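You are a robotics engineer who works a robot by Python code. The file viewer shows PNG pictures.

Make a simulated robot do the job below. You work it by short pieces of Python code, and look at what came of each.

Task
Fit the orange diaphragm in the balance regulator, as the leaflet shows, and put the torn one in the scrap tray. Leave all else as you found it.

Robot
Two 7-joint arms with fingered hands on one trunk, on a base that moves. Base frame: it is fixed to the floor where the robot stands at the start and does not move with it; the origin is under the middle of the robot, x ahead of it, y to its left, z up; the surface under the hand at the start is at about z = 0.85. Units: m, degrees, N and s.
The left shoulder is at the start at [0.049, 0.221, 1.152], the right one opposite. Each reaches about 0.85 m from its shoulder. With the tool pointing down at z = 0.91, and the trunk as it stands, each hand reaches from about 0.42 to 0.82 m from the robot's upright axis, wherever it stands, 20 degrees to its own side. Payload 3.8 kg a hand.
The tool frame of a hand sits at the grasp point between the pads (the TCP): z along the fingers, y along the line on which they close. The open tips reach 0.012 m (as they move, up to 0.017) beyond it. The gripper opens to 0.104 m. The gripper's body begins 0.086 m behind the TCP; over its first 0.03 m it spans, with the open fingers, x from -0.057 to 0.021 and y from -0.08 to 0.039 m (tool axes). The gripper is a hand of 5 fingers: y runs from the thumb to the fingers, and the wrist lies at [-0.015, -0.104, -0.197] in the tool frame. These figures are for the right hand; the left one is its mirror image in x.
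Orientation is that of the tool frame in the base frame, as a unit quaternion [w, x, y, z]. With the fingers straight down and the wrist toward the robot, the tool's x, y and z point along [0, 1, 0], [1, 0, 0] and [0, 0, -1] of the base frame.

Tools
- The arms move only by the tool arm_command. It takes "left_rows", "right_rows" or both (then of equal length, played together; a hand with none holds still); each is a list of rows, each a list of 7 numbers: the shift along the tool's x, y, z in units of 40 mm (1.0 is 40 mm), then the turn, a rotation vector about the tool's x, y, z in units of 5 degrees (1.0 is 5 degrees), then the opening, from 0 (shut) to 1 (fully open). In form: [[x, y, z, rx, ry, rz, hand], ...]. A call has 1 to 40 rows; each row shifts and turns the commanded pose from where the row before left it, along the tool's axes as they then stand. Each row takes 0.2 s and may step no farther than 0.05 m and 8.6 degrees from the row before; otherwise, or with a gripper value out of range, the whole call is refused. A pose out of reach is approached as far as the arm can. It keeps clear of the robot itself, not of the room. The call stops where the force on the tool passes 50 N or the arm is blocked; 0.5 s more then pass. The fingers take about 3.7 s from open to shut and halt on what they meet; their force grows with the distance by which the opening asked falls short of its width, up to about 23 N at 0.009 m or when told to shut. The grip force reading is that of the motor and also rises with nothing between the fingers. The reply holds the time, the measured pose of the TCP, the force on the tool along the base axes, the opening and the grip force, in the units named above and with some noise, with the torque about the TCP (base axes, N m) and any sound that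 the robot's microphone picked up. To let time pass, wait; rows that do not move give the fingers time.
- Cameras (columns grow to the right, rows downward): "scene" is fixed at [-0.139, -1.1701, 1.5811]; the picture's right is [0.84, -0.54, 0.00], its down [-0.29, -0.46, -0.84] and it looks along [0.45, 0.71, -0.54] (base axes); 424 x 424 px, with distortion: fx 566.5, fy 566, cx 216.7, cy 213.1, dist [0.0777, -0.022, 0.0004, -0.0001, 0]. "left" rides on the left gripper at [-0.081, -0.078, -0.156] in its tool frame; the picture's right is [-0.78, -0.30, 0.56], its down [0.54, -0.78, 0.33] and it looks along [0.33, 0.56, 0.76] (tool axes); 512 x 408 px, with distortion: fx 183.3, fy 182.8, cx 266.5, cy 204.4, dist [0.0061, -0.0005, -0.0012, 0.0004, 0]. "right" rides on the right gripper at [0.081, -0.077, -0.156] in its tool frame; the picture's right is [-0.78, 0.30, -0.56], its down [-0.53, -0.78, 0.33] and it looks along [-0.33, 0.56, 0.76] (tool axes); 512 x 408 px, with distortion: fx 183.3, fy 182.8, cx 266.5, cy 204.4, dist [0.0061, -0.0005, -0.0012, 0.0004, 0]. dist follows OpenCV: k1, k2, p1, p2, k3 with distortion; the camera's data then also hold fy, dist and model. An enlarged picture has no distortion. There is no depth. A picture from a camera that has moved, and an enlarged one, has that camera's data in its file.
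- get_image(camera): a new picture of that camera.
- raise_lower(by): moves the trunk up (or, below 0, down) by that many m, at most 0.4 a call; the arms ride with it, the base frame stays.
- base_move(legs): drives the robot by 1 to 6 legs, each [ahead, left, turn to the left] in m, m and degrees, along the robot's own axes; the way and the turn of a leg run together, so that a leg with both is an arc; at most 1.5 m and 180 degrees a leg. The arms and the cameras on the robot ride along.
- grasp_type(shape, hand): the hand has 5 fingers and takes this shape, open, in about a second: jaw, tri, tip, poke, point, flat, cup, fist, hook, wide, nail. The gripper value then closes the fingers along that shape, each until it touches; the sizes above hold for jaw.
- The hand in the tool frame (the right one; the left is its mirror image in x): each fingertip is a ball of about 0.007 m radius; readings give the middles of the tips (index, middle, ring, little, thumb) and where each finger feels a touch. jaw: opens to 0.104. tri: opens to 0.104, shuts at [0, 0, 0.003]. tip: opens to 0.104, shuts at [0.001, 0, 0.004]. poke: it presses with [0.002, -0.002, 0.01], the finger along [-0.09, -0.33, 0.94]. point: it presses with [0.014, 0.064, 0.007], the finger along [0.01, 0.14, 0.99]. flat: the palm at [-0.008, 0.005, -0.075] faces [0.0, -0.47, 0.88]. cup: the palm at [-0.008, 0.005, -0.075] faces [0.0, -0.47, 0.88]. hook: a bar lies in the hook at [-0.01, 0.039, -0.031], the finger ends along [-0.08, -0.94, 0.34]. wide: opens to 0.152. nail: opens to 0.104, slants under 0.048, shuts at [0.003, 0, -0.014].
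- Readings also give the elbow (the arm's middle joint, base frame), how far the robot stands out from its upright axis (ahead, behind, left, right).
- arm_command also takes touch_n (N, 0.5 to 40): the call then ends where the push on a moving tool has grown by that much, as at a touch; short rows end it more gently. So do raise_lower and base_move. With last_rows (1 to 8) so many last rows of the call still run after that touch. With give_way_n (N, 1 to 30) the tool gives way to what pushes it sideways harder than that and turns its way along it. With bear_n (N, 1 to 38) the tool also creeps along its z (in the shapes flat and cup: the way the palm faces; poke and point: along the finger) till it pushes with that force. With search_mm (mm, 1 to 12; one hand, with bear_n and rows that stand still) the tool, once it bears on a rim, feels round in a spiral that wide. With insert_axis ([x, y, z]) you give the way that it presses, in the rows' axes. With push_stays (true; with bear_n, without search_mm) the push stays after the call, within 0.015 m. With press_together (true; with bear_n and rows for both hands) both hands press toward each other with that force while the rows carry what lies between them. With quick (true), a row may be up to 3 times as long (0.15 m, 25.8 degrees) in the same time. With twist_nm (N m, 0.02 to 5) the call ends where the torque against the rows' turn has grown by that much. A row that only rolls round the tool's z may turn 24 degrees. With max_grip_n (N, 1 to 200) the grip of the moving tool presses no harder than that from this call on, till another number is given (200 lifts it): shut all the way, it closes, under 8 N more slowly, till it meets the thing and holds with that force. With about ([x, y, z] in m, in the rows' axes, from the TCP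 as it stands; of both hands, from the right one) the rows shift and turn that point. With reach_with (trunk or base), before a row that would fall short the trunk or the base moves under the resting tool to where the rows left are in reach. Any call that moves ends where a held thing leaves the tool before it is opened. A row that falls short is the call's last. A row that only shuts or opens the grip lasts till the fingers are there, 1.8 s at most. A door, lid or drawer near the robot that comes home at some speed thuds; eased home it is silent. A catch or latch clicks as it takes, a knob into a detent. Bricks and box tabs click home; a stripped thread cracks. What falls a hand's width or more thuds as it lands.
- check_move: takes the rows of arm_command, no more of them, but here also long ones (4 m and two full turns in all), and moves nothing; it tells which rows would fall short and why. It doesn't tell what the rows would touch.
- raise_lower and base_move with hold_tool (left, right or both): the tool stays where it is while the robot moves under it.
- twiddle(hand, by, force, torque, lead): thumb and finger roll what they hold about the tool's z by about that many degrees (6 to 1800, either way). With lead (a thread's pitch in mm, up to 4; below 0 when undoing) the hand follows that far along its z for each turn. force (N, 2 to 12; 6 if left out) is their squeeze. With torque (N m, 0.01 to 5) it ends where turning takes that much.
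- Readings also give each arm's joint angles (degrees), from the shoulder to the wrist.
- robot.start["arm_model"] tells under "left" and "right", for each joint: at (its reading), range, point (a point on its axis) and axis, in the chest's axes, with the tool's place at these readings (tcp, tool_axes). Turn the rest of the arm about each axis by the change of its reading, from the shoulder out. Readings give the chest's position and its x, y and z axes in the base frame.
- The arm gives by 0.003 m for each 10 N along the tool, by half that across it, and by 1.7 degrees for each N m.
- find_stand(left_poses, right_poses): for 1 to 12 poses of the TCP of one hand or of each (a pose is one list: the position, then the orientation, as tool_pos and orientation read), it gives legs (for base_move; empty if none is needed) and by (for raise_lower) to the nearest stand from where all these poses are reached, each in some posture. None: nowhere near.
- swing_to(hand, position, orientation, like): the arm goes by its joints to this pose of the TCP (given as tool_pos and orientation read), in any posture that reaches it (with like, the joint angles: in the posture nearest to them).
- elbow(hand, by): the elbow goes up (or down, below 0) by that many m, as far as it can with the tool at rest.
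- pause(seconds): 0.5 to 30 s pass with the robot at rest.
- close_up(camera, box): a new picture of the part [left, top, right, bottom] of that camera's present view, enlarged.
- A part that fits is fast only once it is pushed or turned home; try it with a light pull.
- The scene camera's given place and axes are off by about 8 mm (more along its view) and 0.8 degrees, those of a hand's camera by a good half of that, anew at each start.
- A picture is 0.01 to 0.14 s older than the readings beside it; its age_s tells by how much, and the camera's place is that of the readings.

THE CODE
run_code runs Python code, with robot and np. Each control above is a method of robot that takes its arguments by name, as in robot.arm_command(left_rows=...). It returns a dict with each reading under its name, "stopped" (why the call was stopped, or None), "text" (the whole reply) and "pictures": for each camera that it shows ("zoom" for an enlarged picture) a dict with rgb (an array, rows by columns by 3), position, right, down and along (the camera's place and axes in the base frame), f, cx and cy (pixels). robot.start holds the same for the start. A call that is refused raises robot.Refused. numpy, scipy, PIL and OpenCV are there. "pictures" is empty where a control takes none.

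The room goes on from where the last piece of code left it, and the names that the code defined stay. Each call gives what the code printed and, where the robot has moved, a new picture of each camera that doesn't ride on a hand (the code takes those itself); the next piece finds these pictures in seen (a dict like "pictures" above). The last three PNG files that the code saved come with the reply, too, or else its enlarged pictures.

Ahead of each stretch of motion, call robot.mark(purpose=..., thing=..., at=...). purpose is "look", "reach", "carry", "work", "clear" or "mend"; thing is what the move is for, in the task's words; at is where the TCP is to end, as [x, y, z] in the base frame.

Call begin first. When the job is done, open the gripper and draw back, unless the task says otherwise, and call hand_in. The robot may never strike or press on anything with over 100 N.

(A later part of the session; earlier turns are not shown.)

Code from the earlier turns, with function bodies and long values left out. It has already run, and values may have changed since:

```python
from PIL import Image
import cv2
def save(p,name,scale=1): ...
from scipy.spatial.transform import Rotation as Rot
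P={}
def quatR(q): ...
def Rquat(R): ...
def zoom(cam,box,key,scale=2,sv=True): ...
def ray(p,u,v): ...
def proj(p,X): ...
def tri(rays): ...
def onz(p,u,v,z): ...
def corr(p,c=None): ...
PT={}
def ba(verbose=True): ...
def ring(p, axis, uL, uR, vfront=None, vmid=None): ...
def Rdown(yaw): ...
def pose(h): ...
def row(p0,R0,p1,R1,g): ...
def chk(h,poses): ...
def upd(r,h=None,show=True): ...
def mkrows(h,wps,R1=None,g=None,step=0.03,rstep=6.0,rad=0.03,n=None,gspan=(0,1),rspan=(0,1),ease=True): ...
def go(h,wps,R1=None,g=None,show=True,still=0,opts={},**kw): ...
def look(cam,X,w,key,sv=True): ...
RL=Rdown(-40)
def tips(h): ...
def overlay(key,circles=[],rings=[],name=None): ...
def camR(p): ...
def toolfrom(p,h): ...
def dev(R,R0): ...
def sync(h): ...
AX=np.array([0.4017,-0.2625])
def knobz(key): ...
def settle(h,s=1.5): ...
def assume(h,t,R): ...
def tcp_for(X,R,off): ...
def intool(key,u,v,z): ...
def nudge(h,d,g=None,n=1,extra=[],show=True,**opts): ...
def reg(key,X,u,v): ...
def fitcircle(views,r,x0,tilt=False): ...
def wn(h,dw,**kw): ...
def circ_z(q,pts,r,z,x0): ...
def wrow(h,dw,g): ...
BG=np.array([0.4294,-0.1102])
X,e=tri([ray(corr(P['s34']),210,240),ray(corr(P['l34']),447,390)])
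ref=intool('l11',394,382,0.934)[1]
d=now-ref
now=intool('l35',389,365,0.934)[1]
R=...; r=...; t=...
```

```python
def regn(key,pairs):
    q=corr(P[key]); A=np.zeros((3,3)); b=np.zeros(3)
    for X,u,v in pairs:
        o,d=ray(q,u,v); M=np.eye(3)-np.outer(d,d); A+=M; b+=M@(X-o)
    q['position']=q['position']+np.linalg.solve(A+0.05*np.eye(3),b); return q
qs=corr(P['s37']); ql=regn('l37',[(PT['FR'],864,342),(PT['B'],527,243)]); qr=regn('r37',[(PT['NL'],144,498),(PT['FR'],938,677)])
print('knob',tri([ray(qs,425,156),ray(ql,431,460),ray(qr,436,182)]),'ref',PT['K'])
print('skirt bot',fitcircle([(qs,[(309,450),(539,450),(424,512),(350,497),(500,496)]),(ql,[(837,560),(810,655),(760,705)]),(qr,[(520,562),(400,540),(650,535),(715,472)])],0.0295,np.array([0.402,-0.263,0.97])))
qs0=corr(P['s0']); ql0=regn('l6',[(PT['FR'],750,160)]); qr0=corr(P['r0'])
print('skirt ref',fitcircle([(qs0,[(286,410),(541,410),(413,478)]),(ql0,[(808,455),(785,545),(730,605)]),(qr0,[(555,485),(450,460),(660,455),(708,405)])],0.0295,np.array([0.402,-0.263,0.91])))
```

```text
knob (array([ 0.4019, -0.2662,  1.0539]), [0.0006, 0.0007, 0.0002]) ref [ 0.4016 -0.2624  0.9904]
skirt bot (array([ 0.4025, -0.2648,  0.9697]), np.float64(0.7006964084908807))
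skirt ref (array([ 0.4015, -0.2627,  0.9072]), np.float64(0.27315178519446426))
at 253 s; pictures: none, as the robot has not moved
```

```python
R1=Rot.from_rotvec(np.radians([-0.4,0.1,0])).as_matrix()@RL
p1=t+[-0.0011,0.0026,0]
r=go('left',[p1+[0,0,-0.008],p1+[0,0,-0.048]],R1,g=0.0,step=0.005,rad=0.004,rspan=(0,0.2),still=3,opts=dict(touch_n=2))
t,R=settle('left'); print(t,dev(R,RL))
zoom('scene',[168,150,256,238],'s38'); zoom('left',[195,165,345,285],'l38'); look('right',[*AX,0.97],130,'r38');
```

```text
time: 255.8
left_tool_pos: [0.4016, -0.2614, 0.9847]
left_orientation: [0.002, 0.907, 0.422, -0.005]
left_contact_force: [-0.4, 0.1, -0.8]
left_mean force: [0.3, 0.1, -0.68]
left_torque: [0.0, 0.0, -0.04]
left_grip_width: 0.0297
left_grasp_force: 12.0
left_shape: tip
left_fingertips: [[-0.0002, 0.0221, 0.0039], [0.0084, -0.0033, -0.0583], [0.0251, -0.0036, -0.0651], [0.0368, -0.0045, -0.0715], [0.0007, -0.023, 0.0027]]
left_touch: [[-0.0008, 0.0183, 0.0038], -, -, -, [-0.0008, -0.0182, 0.0032]]
left_joint angles: [107.7, -8.6, -92.8, 86.6, 67.9, -66.0, 62.7]
left_elbow: [0.3282, 0.1466, 1.1964]
left joints allow a turn about the tool's z of: [90.0, -40.0]
robot x, y, heading: [-0.0012, -0.0007, 0.1]
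chest position: [0.0095, -0.0004, 1.1558]
[ 0.4022 -0.2626  0.9849] [-0.5353  0.4104 -0.1585]
at 256 s; pictures: scene, s38.png, l38.png, r38.png
```

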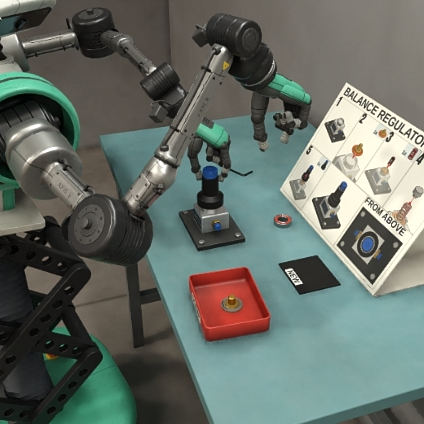

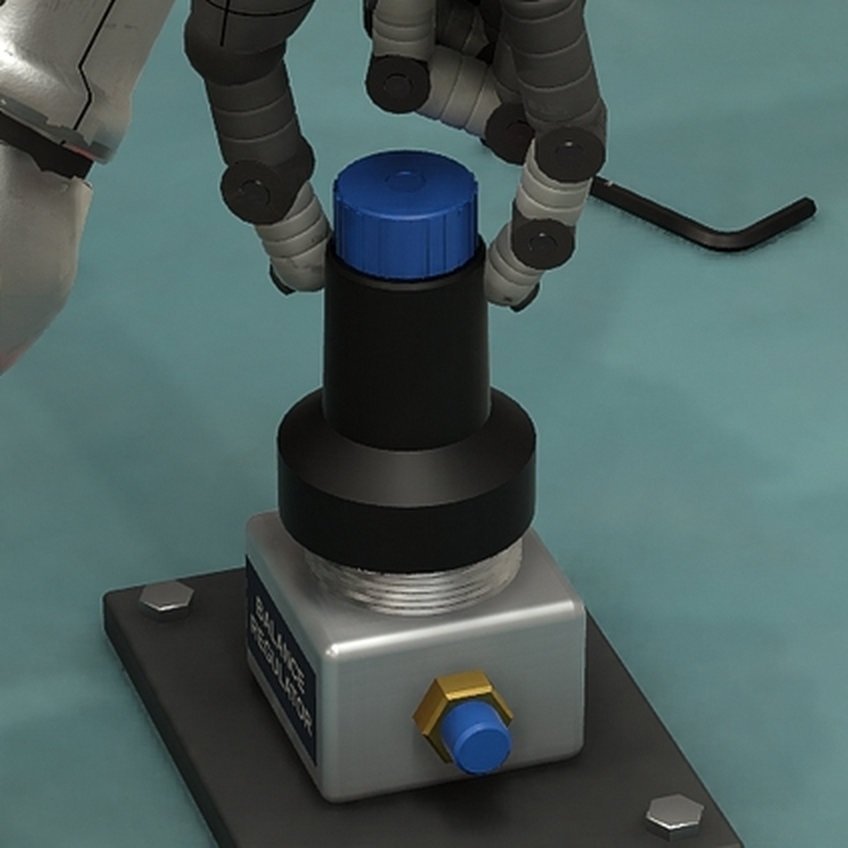

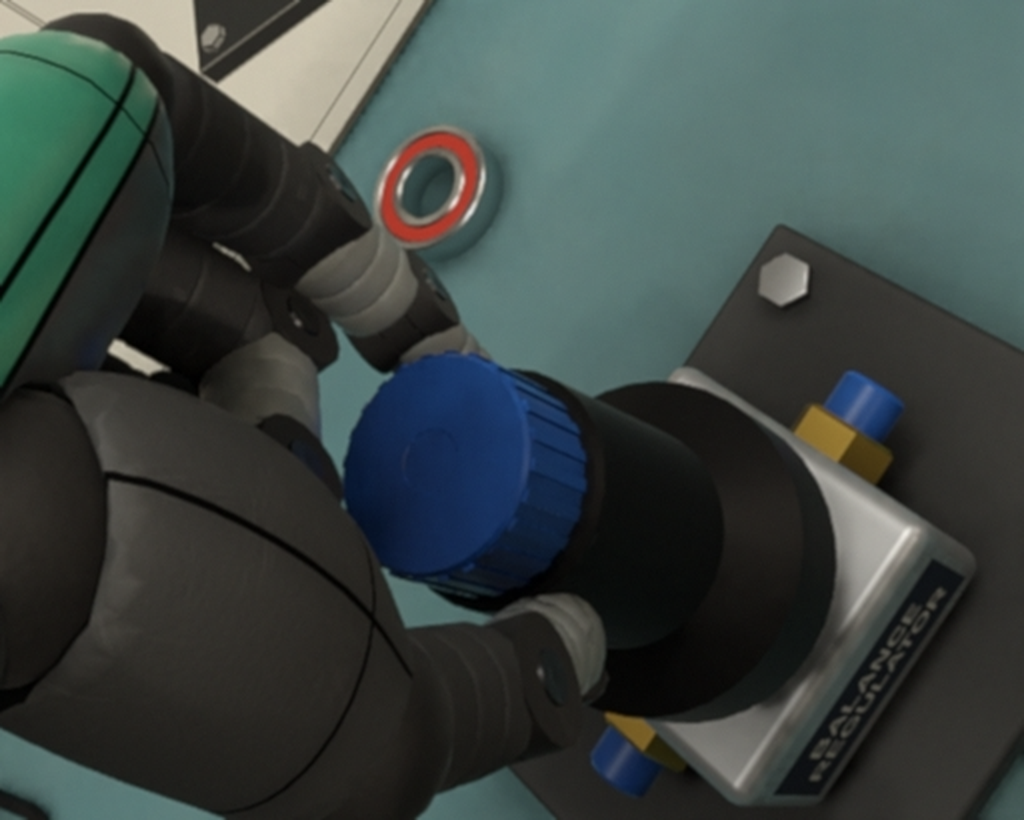

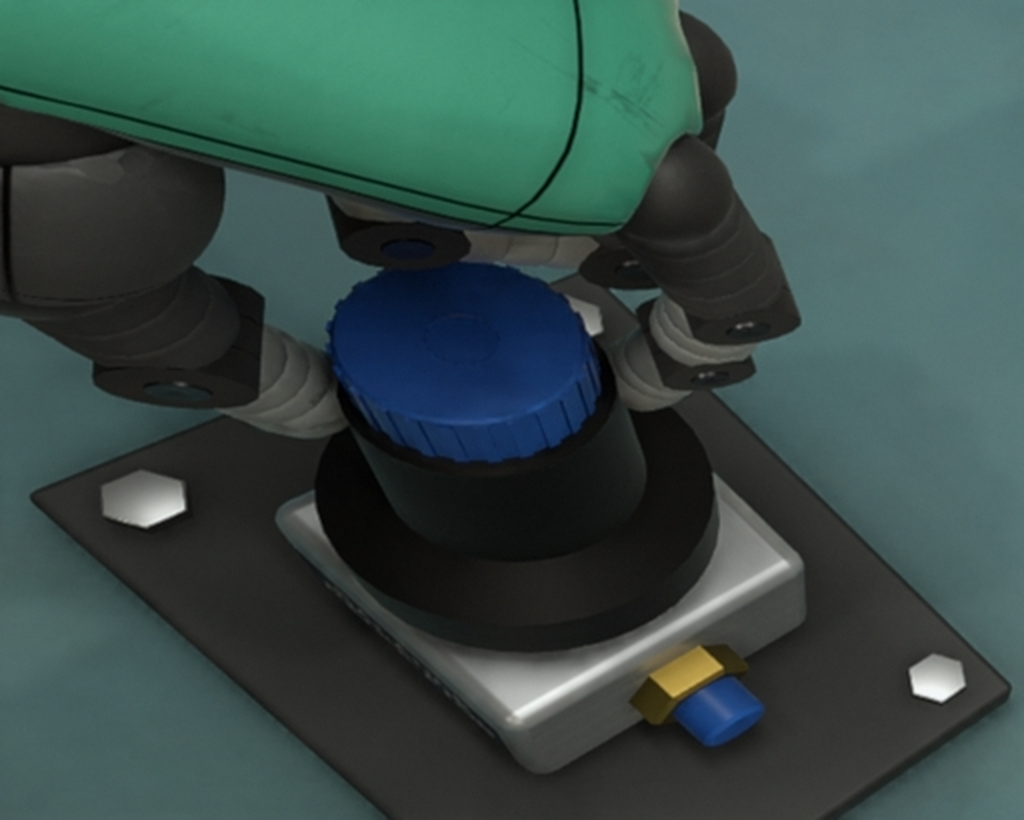

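```python
qs=corr(P['s38']); ql=regn('l38',[(PT['FR'],784,279),(PT['B'],430,187)]); qr=regn('r38',[(PT['NL'],144,498),(PT['FR'],938,677)])
print('knob',tri([ray(qs,405,180),ray(ql,431,460),ray(qr,461,338)]),'ref',PT['K'])
print('skirt bot',fitcircle([(qs,[(279,505),(535,505),(407,573)]),(ql,[(835,560),(810,655),(760,705)]),(qr,[(535,651),(420,625),(650,625),(710,555)])],0.0295,np.array([0.402,-0.263,0.92])))
print(knobz('s38'),knobz('s0'))
```

```text
knob (array([ 0.3985, -0.2636,  1.0059]), [0.0004, 0.0004, 0.0001]) ref [ 0.4016 -0.2624  0.9904]
skirt bot (array([ 0.3993, -0.2631,  0.9213]), np.float64(0.8754063908292115))
[ 0.4002 -0.2616  0.9958] [ 0.4016 -0.2624  0.9831]
at 256 s; pictures: none, as the robot has not moved
```

```python
rows=[wrow('left',[0.001,0.0001,0],0.0)]*2+[wrow('left',[0,0,-0.001],0.0)]*11
r=upd(robot.arm_command(left_rows=rows,touch_n=3),'left')
t,R=settle('left'); print(t,dev(R,RL))
zoom('scene',[168,150,256,238],'s39'); zoom('left',[195,165,345,285],'l39'); look('right',[*AX,0.97],130,'r39'); print(knobz('s39'))
```

```text
time: 258.7
left_tool_pos: [0.4036, -0.2602, 0.9774]
left_orientation: [0.003, 0.906, 0.423, -0.004]
left_contact_force: [1.0, -1.0, 2.2]
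left_torque: [-0.02, -0.03, 0.01]
left_grip_width: 0.0302
left_grasp_force: 11.9
left_shape: tip
left_fingertips: [[-0.0002, 0.0221, 0.0039], [0.0084, -0.0033, -0.0583], [0.0251, -0.0036, -0.0651], [0.0368, -0.0045, -0.0715], [0.0007, -0.023, 0.0027]]
left_touch: [[-0.0013, 0.018, 0.0043], -, -, -, [-0.0013, -0.0183, 0.0024]]
left_joint angles: [103.6, -8.3, -91.1, 86.7, 64.1, -67.8, 61.8]
left_elbow: [0.3328, 0.1462, 1.1806]
left joints allow a turn about the tool's z of: [90.0, -40.0]
robot x, y, heading: [-0.0012, -0.0007, 0.1]
chest position: [0.0092, -0.0003, 1.1562]
[ 0.4028 -0.2603  0.9762] [-0.5173  0.3424 -0.0292]
[ 0.4012 -0.2622  0.9873]
at 259 s; pictures: scene, s39.png, l39.png, r39.png
```

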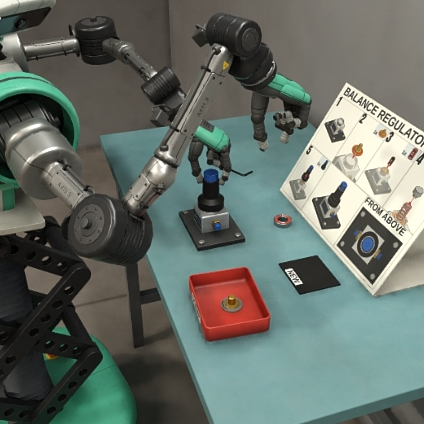

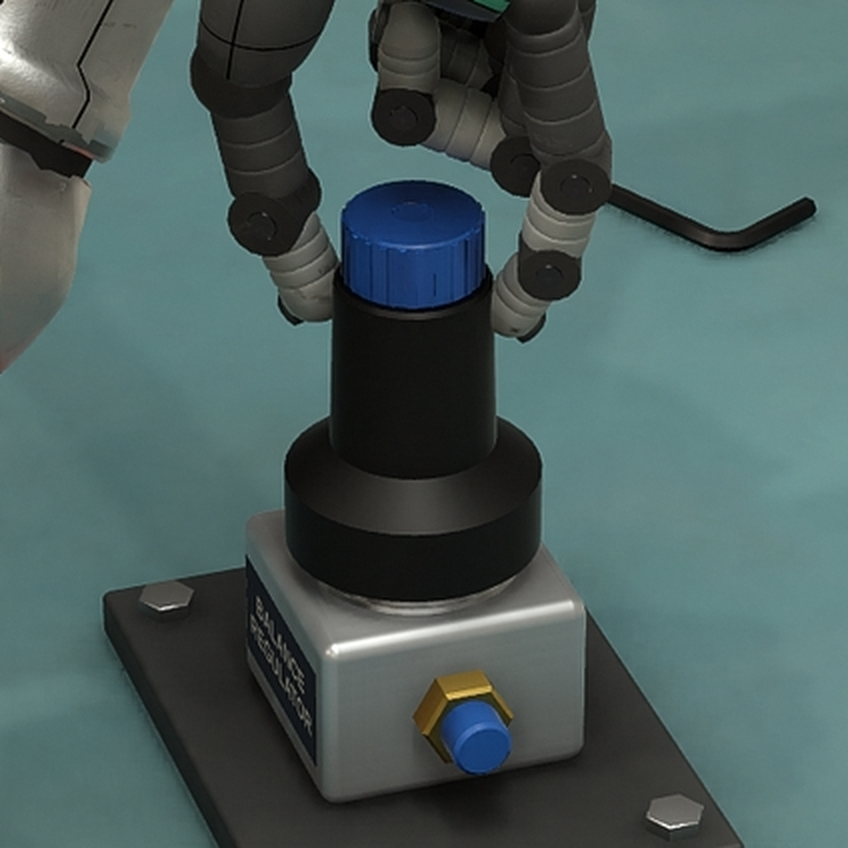

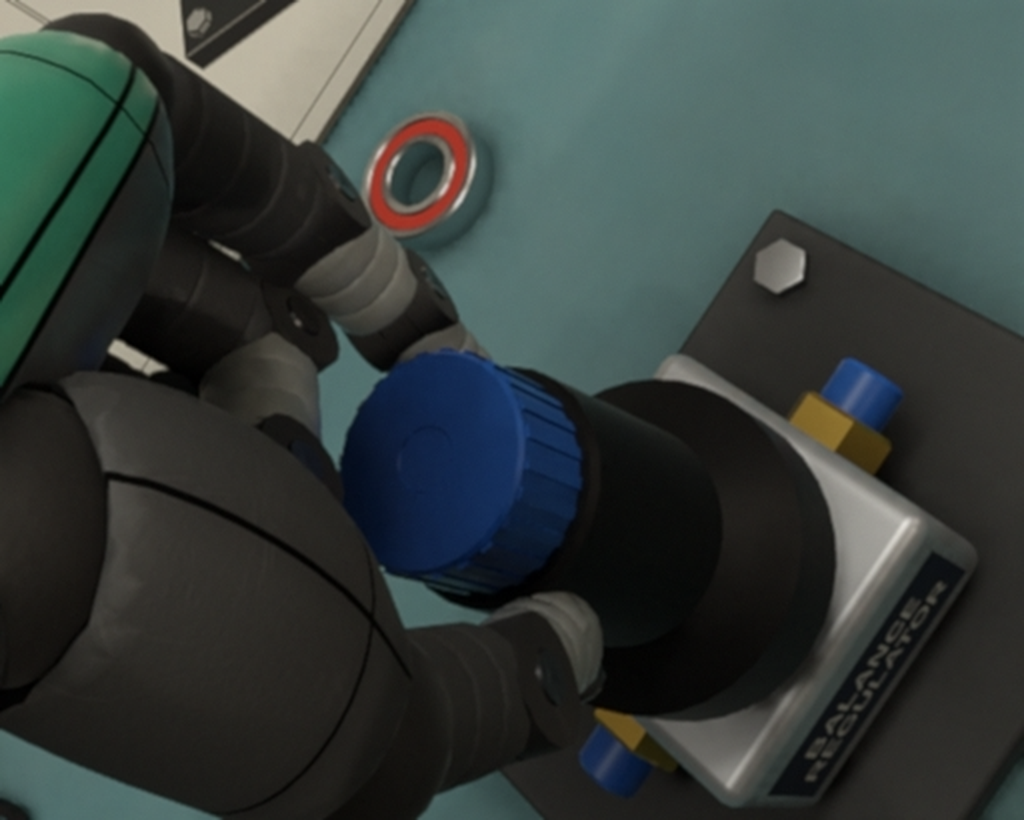

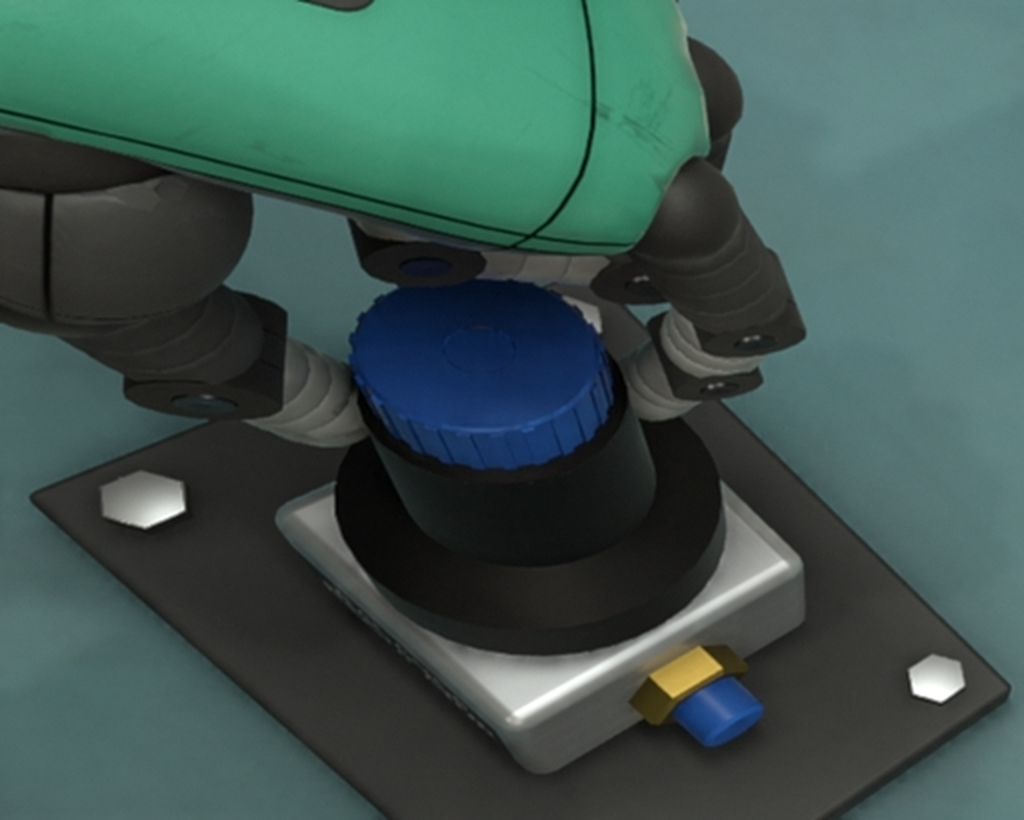

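```python
robot.mark(purpose='work',thing='bonnet of the balance regulator (screw home)',at=[0.4028,-0.262,0.970])
r=upd(robot.twiddle(hand='left',by=420,force=10,torque=0.3,lead=2.0),'left'); print(r['stopped'])
zoom('scene',[168,150,256,238],'s40'); zoom('left',[195,165,345,285],'l40');
```

```text
time: 283.1
left_tool_pos: [0.4036, -0.2603, 0.9736]
left_orientation: [0.002, 0.907, 0.422, -0.005]
left_contact_force: [0.4, -0.2, -0.7]
left_torque: [-0.01, 0.03, 0.01]
left_grip_width: 0.0397
left_grasp_force: 0.0
left_shape: tip
left_fingertips: [[-0.0026, 0.027, 0.0036], [0.0091, -0.0034, -0.0507], [0.0252, -0.0054, -0.0584], [0.0372, -0.0061, -0.0662], [0.0025, -0.0263, 0.0029]]
left_joint angles: [103.4, -8.3, -91.4, 86.7, 63.9, -67.6, 61.9]
left_elbow: [0.3335, 0.1493, 1.175]
robot x, y, heading: [-0.0012, -0.0007, 0.1]
chest position: [0.0094, -0.0003, 1.156]
fingers rolled: 419.0
strokes: 12
None
at 283 s; pictures: scene, s40.png, l40.png
```

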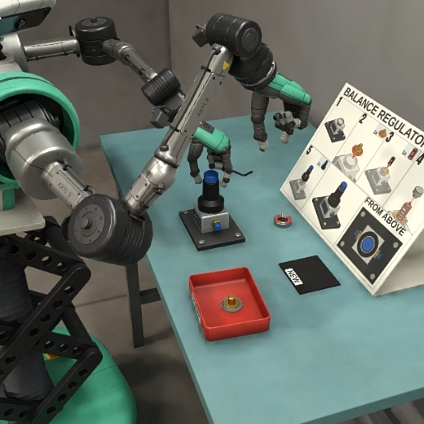

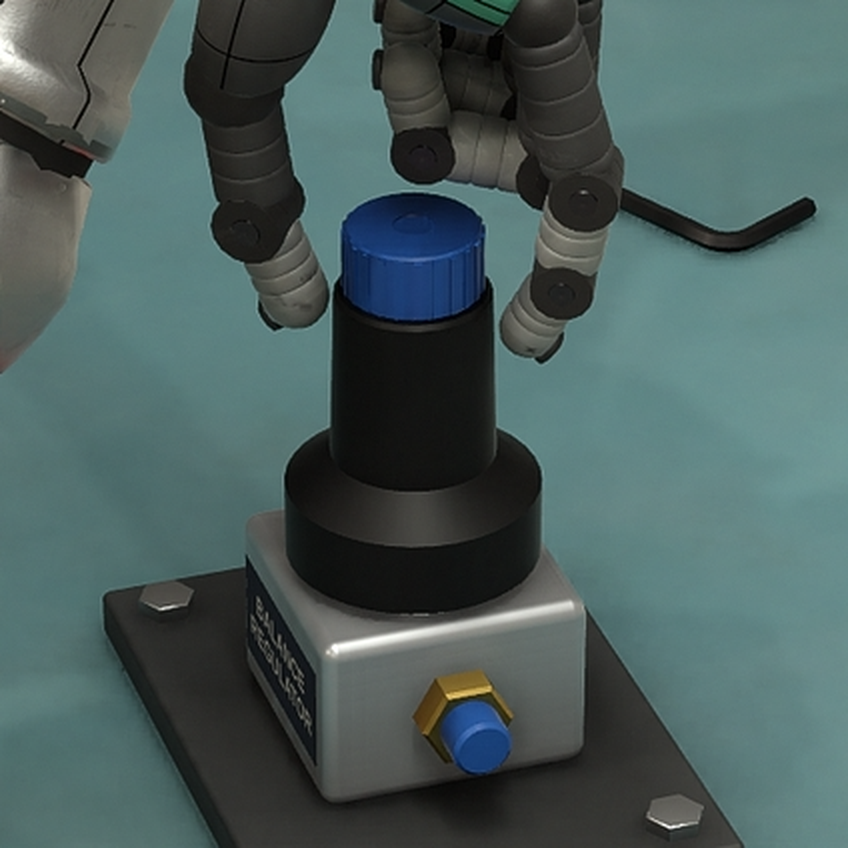

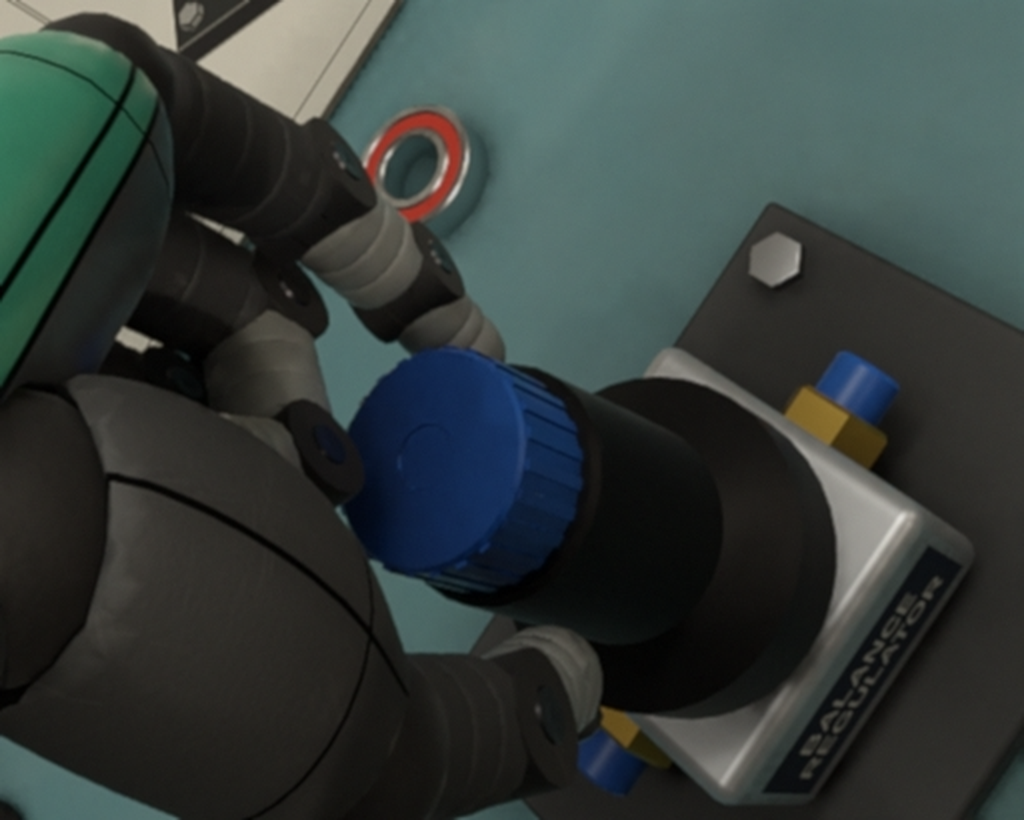

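```python
r=upd(robot.twiddle(hand='left',by=900,force=10,torque=0.3,lead=2.0),'left'); print(r['stopped'])
zoom('scene',[168,165,256,253],'s41'); zoom('left',[195,165,345,285],'l41');
def shift(k1,k2,box):
    a=cv2.cvtColor(P[k1]['rgb'],cv2.COLOR_RGB2GRAY).astype(np.float32); b=cv2.cvtColor(P[k2]['rgb'],cv2.COLOR_RGB2GRAY).astype(np.float32)
    l,tp,rr,bt=box; M=np.array([[1,0,l],[0,1,tp]],np.float32)
    cc,M=cv2.findTransformECC(a[tp:bt,l:rr],b,M,cv2.MOTION_TRANSLATION,(3,200,1e-6),None,3); return round(cc,3),M[:,2]-[l,tp]
print('skirt edge px',shift('s0','s41',(160,222,255,243)),'cone',shift('s0','s41',(170,170,245,215)),'bolt',shift('s0','s41',(315,318,360,352)))
```

```text
time: 324.7
left_tool_pos: [0.4083, -0.2603, 0.9698]
left_orientation: [0.001, 1.0, 0.016, -0.004]
left_contact_force: [-0.1, -0.7, 0.4]
left_mean force: [2.05, -0.31, -0.14]
left_torque: [0.01, -0.04, -0.04]
left_grip_width: 0.0434
left_grasp_force: 0.0
left_shape: tip
left_fingertips: [[0.0005, 0.0276, 0.0043], [0.0091, -0.004, -0.0476], [0.025, -0.0085, -0.0574], [0.0371, -0.0085, -0.0636], [0.0019, -0.0295, 0.0024]]
left_joint angles: [92.9, -6.0, -81.8, 74.6, 89.2, -60.4, -9.5]
left_elbow: [0.3352, 0.1621, 1.1324]
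robot x, y, heading: [-0.0012, -0.0007, 0.1]
chest position: [0.0093, -0.0003, 1.156]
fingers rolled: 477.0
strokes: 14
stopped: the twist at the wrist rose to the torque asked for
the twist at the wrist rose to the torque asked for
skirt edge px (0.987, array([ 0.6327, -0.0922])) cone (0.967, array([-3.6645,  0.1385])) bolt (0.986, array([0.1511, 0.0923]))
at 325 s; pictures: scene, s41.png, l41.png
```

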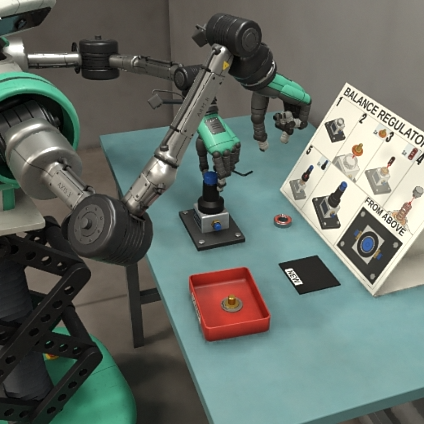

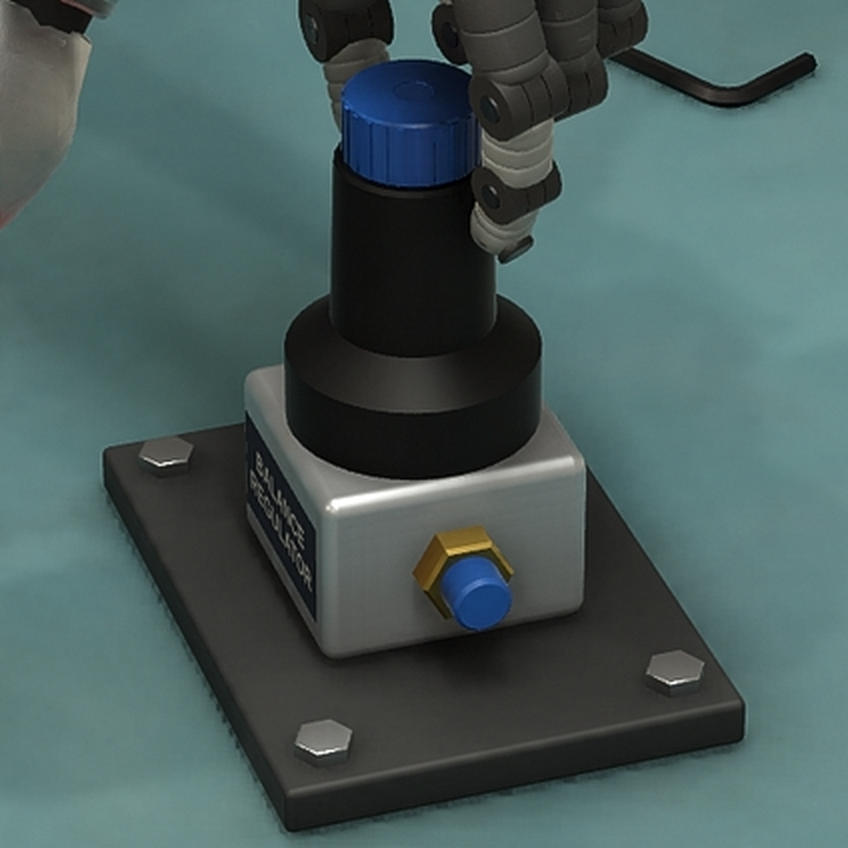

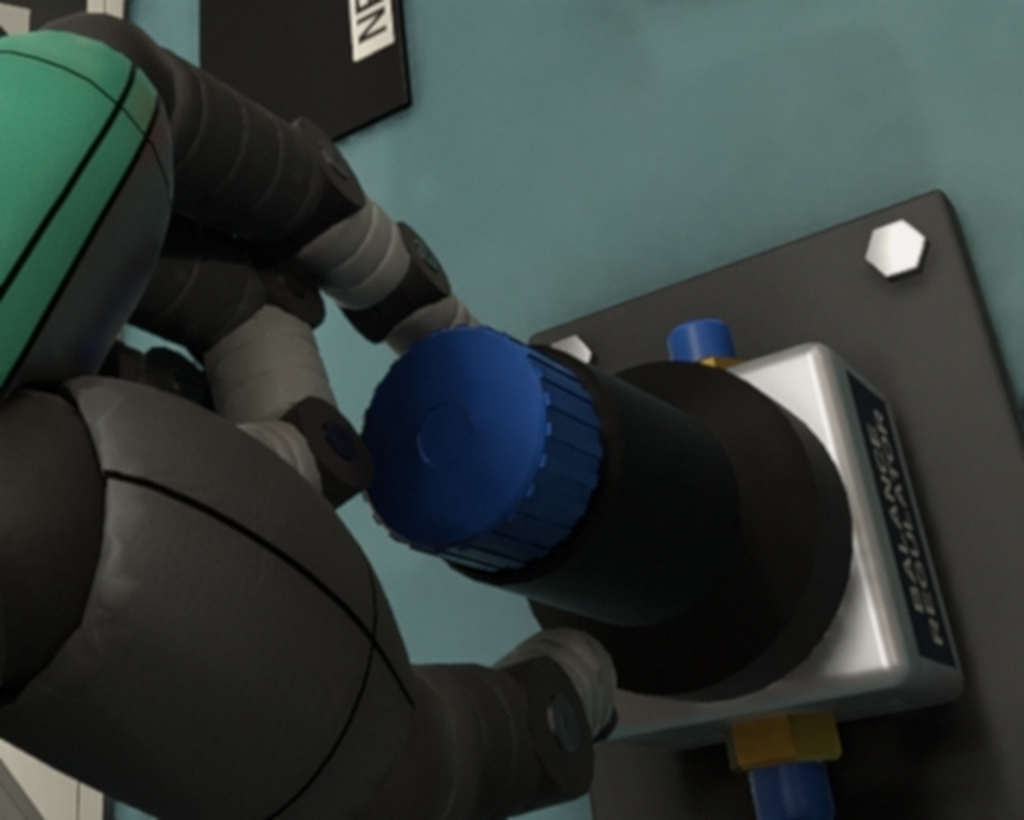

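```python
ims=[zoom('scene',[168,165,256,253],'tmp',sv=False)['rgb'].astype(float) for i in range(6)]
now=np.mean(ims,0); old=P['s0']['rgb'].astype(float)
def edge(im,c0,c1,r0,r1,w):
    out=[]
    for c in range(c0,c1):
        p=im[r0:r1,c]@np.array(w); a,b=p[:2].mean(),p[-2:].mean(); s=(p-a)/(b-a)
        i=np.argmax(s>0.5); out.append(r0+i-1+(0.5-s[i-1])/(s[i]-s[i-1]))
    return np.mean(out)
for n,a in [('skirt bottom',(195,220,234,243,[1,1,1])),('knob bottom',(195,220,89,98,[-1,0,1])),('cone right',(255,264,146,166,[0,1,0])),('cone left',(150,159,146,166,[0,1,0])),('body bottom',(172,185,322,333,[1,1,1])),('plate edge',(95,115,209,222,[0,1,0]))]:
    print(n,round(edge(old,*a),2),round(edge(now,*a),2))
print('px per mm',np.diff(proj(corr(P['s0']),[[*AX,0.95],[*AX,0.951]]),axis=0)/2)
Image.fromarray(np.concatenate([cv2.resize(x[15:260,120:300].astype(np.uint8),None,fx=3,fy=3,interpolation=cv2.INTER_CUBIC) for x in [old,now]],1)).save('cmp.png')
print(intool('l41',445,436,0.9904), ref)
t,R=sync('left'); print(t,dev(R,RL))
```

```text
skirt bottom 239.61 239.61
knob bottom 92.77 92.76
cone right 153.09 153.12
cone left 152.53 152.48
body bottom 325.56 325.53
plate edge 213.87 213.85
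px per mm [[-0.001  -1.8928]]
(array([ 0.4009, -0.2621,  0.9904]), array([-0.0061,  0.001 , -0.0201])) [-0.0004 -0.0019 -0.02  ]
[ 0.4067 -0.261   0.9702] [ -0.4669   0.3873 -48.3732]
at 325 s; pictures: cmp.png
```

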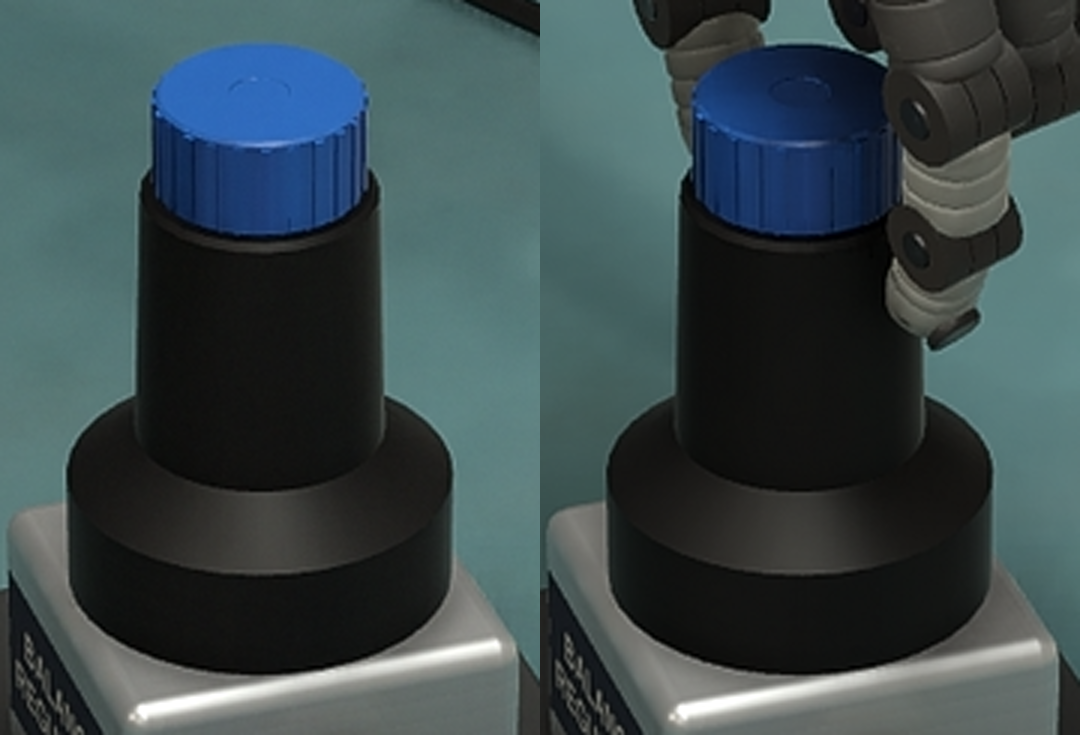

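```python
robot.mark(purpose='work',thing='bonnet of the balance regulator (light pull to check)',at=[0.4012,-0.2638,0.971])
r=nudge('left',[-0.0055,0.002,0],g=0.41,n=2,extra=[[0,0,0,0,0,0,0.0]]*2,max_grip_n=10,show=False); print(r['left_tool_pos'],r['left_grip_width'],r['left_grasp_force'],r['left_contact_force'])
r=nudge('left',[0,0,-0.004],g=0.0,n=6,touch_n=3.5)
z=zoom('scene',[168,165,256,253],'s42'); print(edge(z['rgb'].astype(float),195,220,234,243,[1,1,1]))
```

```text
[0.404, -0.2628, 0.9701] 0.0336 10.1 [0.0, -1.1, 0.1]
time: 328.3
left_tool_pos: [0.4038, -0.2618, 0.9704]
left_orientation: [0.001, 1.0, 0.015, -0.004]
left_contact_force: [-0.4, 0.1, -0.8]
left_torque: [0.02, -0.04, 0.01]
left_grip_width: 0.0293
left_grasp_force: 9.8
left_shape: tip
left_fingertips: [[-0.0008, 0.0218, 0.003], [0.0079, -0.0026, -0.0589], [0.0245, -0.0046, -0.0645], [0.0376, -0.0062, -0.0694], [0.0008, -0.0236, 0.0031]]
left_touch: [[-0.0002, 0.0175, 0.0043], -, -, -, [-0.0001, -0.0191, 0.0025]]
left_joint angles: [96.7, -5.9, -85.8, 75.2, 93.4, -57.1, -8.5]
left_elbow: [0.3379, 0.1624, 1.145]
left joints allow a turn about the tool's z of: [40.0, -90.0]
robot x, y, heading: [-0.0012, -0.0007, 0.1]
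chest position: [0.0096, -0.0003, 1.1553]
stopped in row 5 (left hand): the force on the tool changed by as much as was asked; the commanded pose now lies on the row's line, as far along as the tool got
239.61194987173138
at 328 s; pictures: scene, s42.png
```

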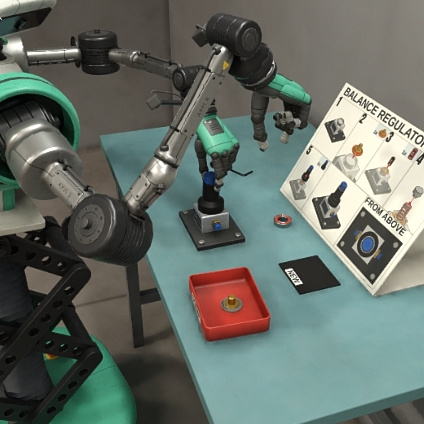

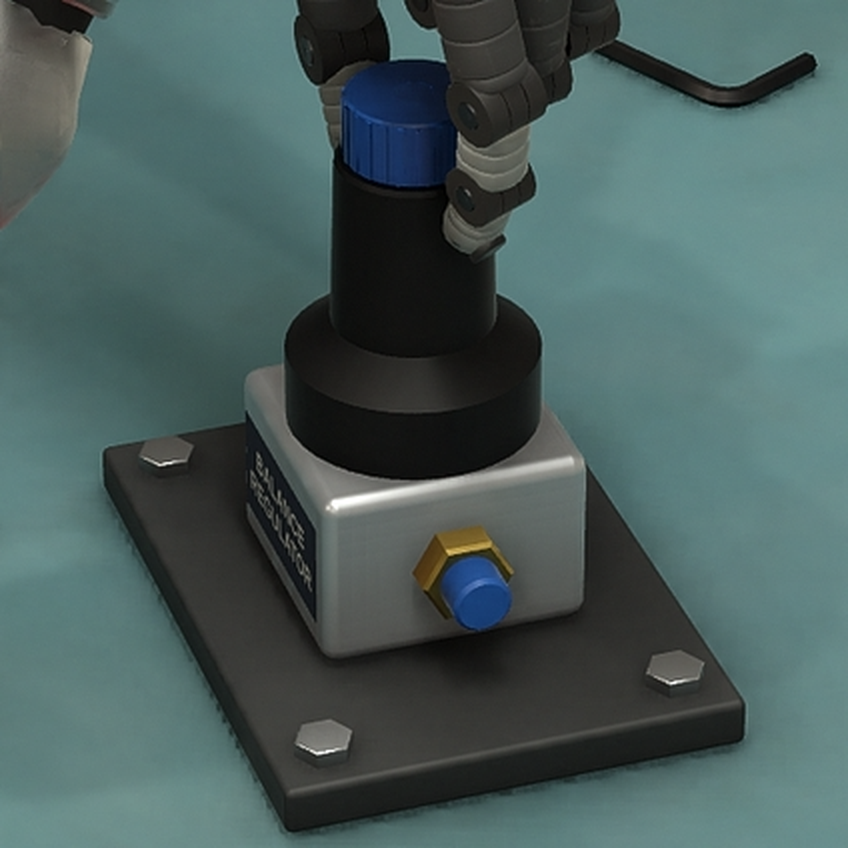

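```python
END=[0.46,-0.08,1.12]
robot.mark(purpose='clear',thing='balance regulator',at=END)
r=nudge('left',[0,0,0],g=0.50,show=False); print(r['left_grip_width'],r['left_grasp_force'],r.get('left_touch'))
if r['left_grip_width']>0.044:
    t,R=sync('left')
    rows=mkrows('left',[[*t[:2],1.08],END],Rdown(-40),g=1.0,step=0.025,rad=0.05,rspan=(0.2,1),gspan=(0,0.8))
    rr=[[0,0,0,0,0,0,float(g)] for g in np.minimum(1,np.linspace(0.36,1.15,len(rows)))]
    r=upd(robot.arm_command(left_rows=rows,right_rows=rr),show=False); print(r['stopped'],r['left_tool_pos'],r['left_grip_width'],r['right_tool_pos'],r['right_grip_width'])
z=zoom('scene',[168,165,256,253],'s43'); print(edge(z['rgb'].astype(float),195,220,234,243,[1,1,1]),edge(z['rgb'].astype(float),195,220,89,98,[-1,0,1]))
zoom('scene',[160,145,370,355],'s44')
a=robot.start['pictures']['scene']['rgb']; b=robot.get_image(camera='scene')['pictures']['scene']['rgb']
Image.fromarray(np.concatenate([a,b],1)).resize((1272,636)).save('cmp.png')
```

```text
0.0511 0.1 None
None [0.4586, -0.0795, 1.1187] 0.1011 [0.3993, -0.4791, 1.1619] 0.1
239.6189881714599 92.77383772274425
at 333 s; pictures: scene, s43.png, s44.png, cmp.png
```

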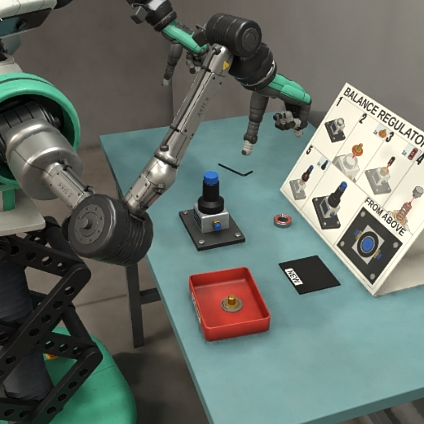

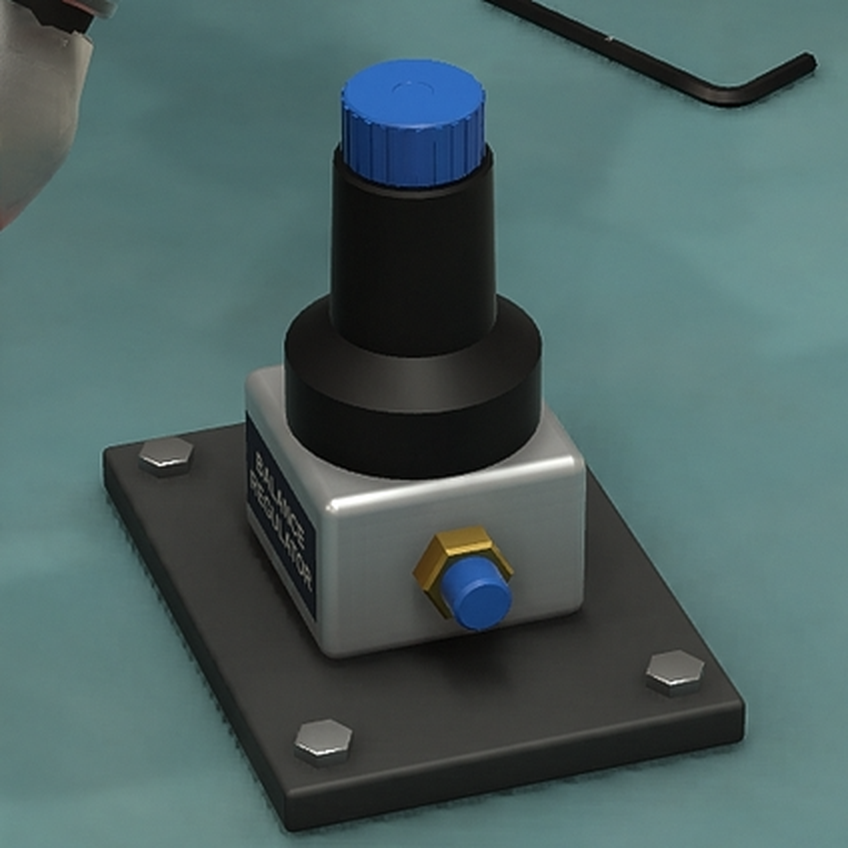

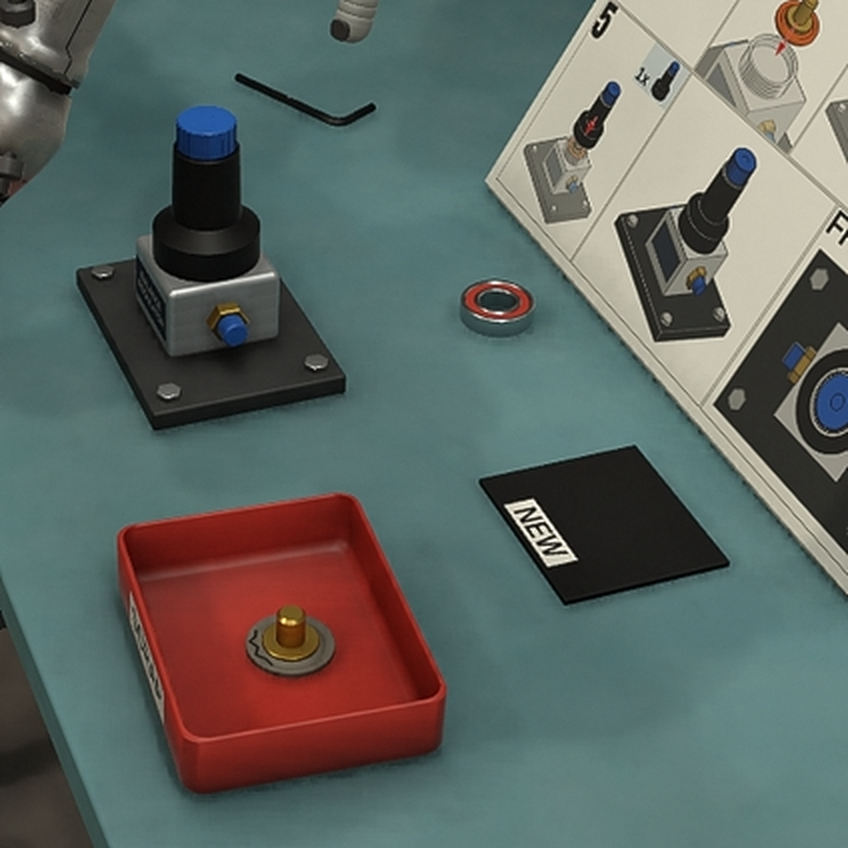

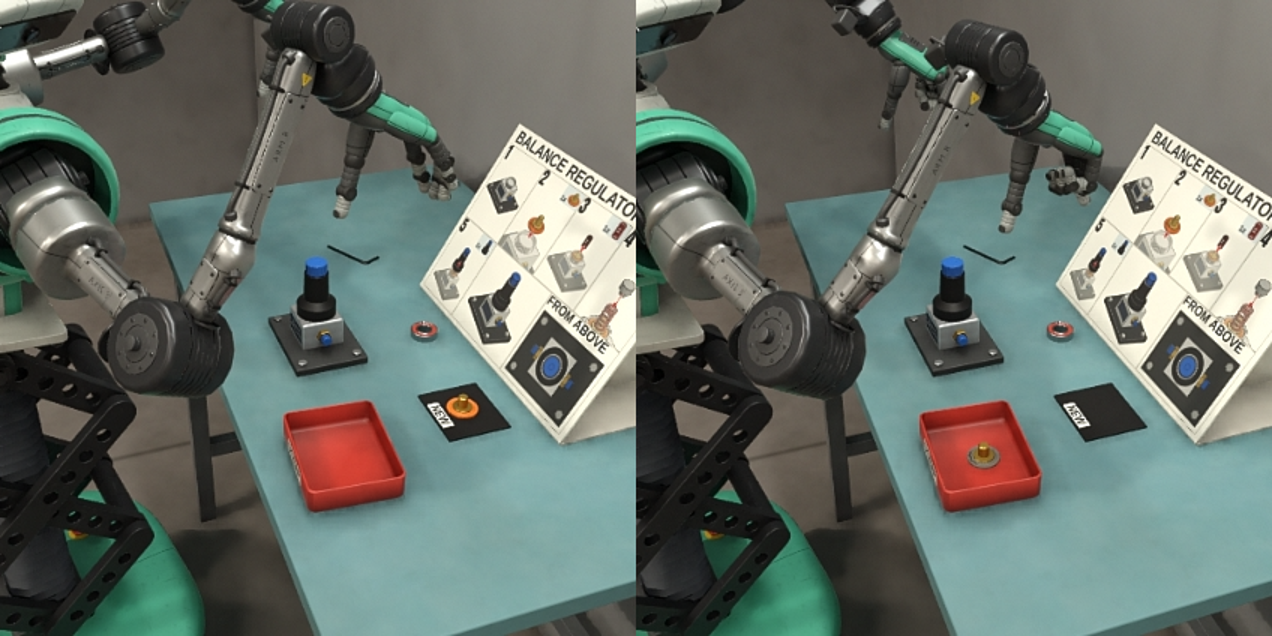

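Request:
hand_in()

```text
Handed in.
```

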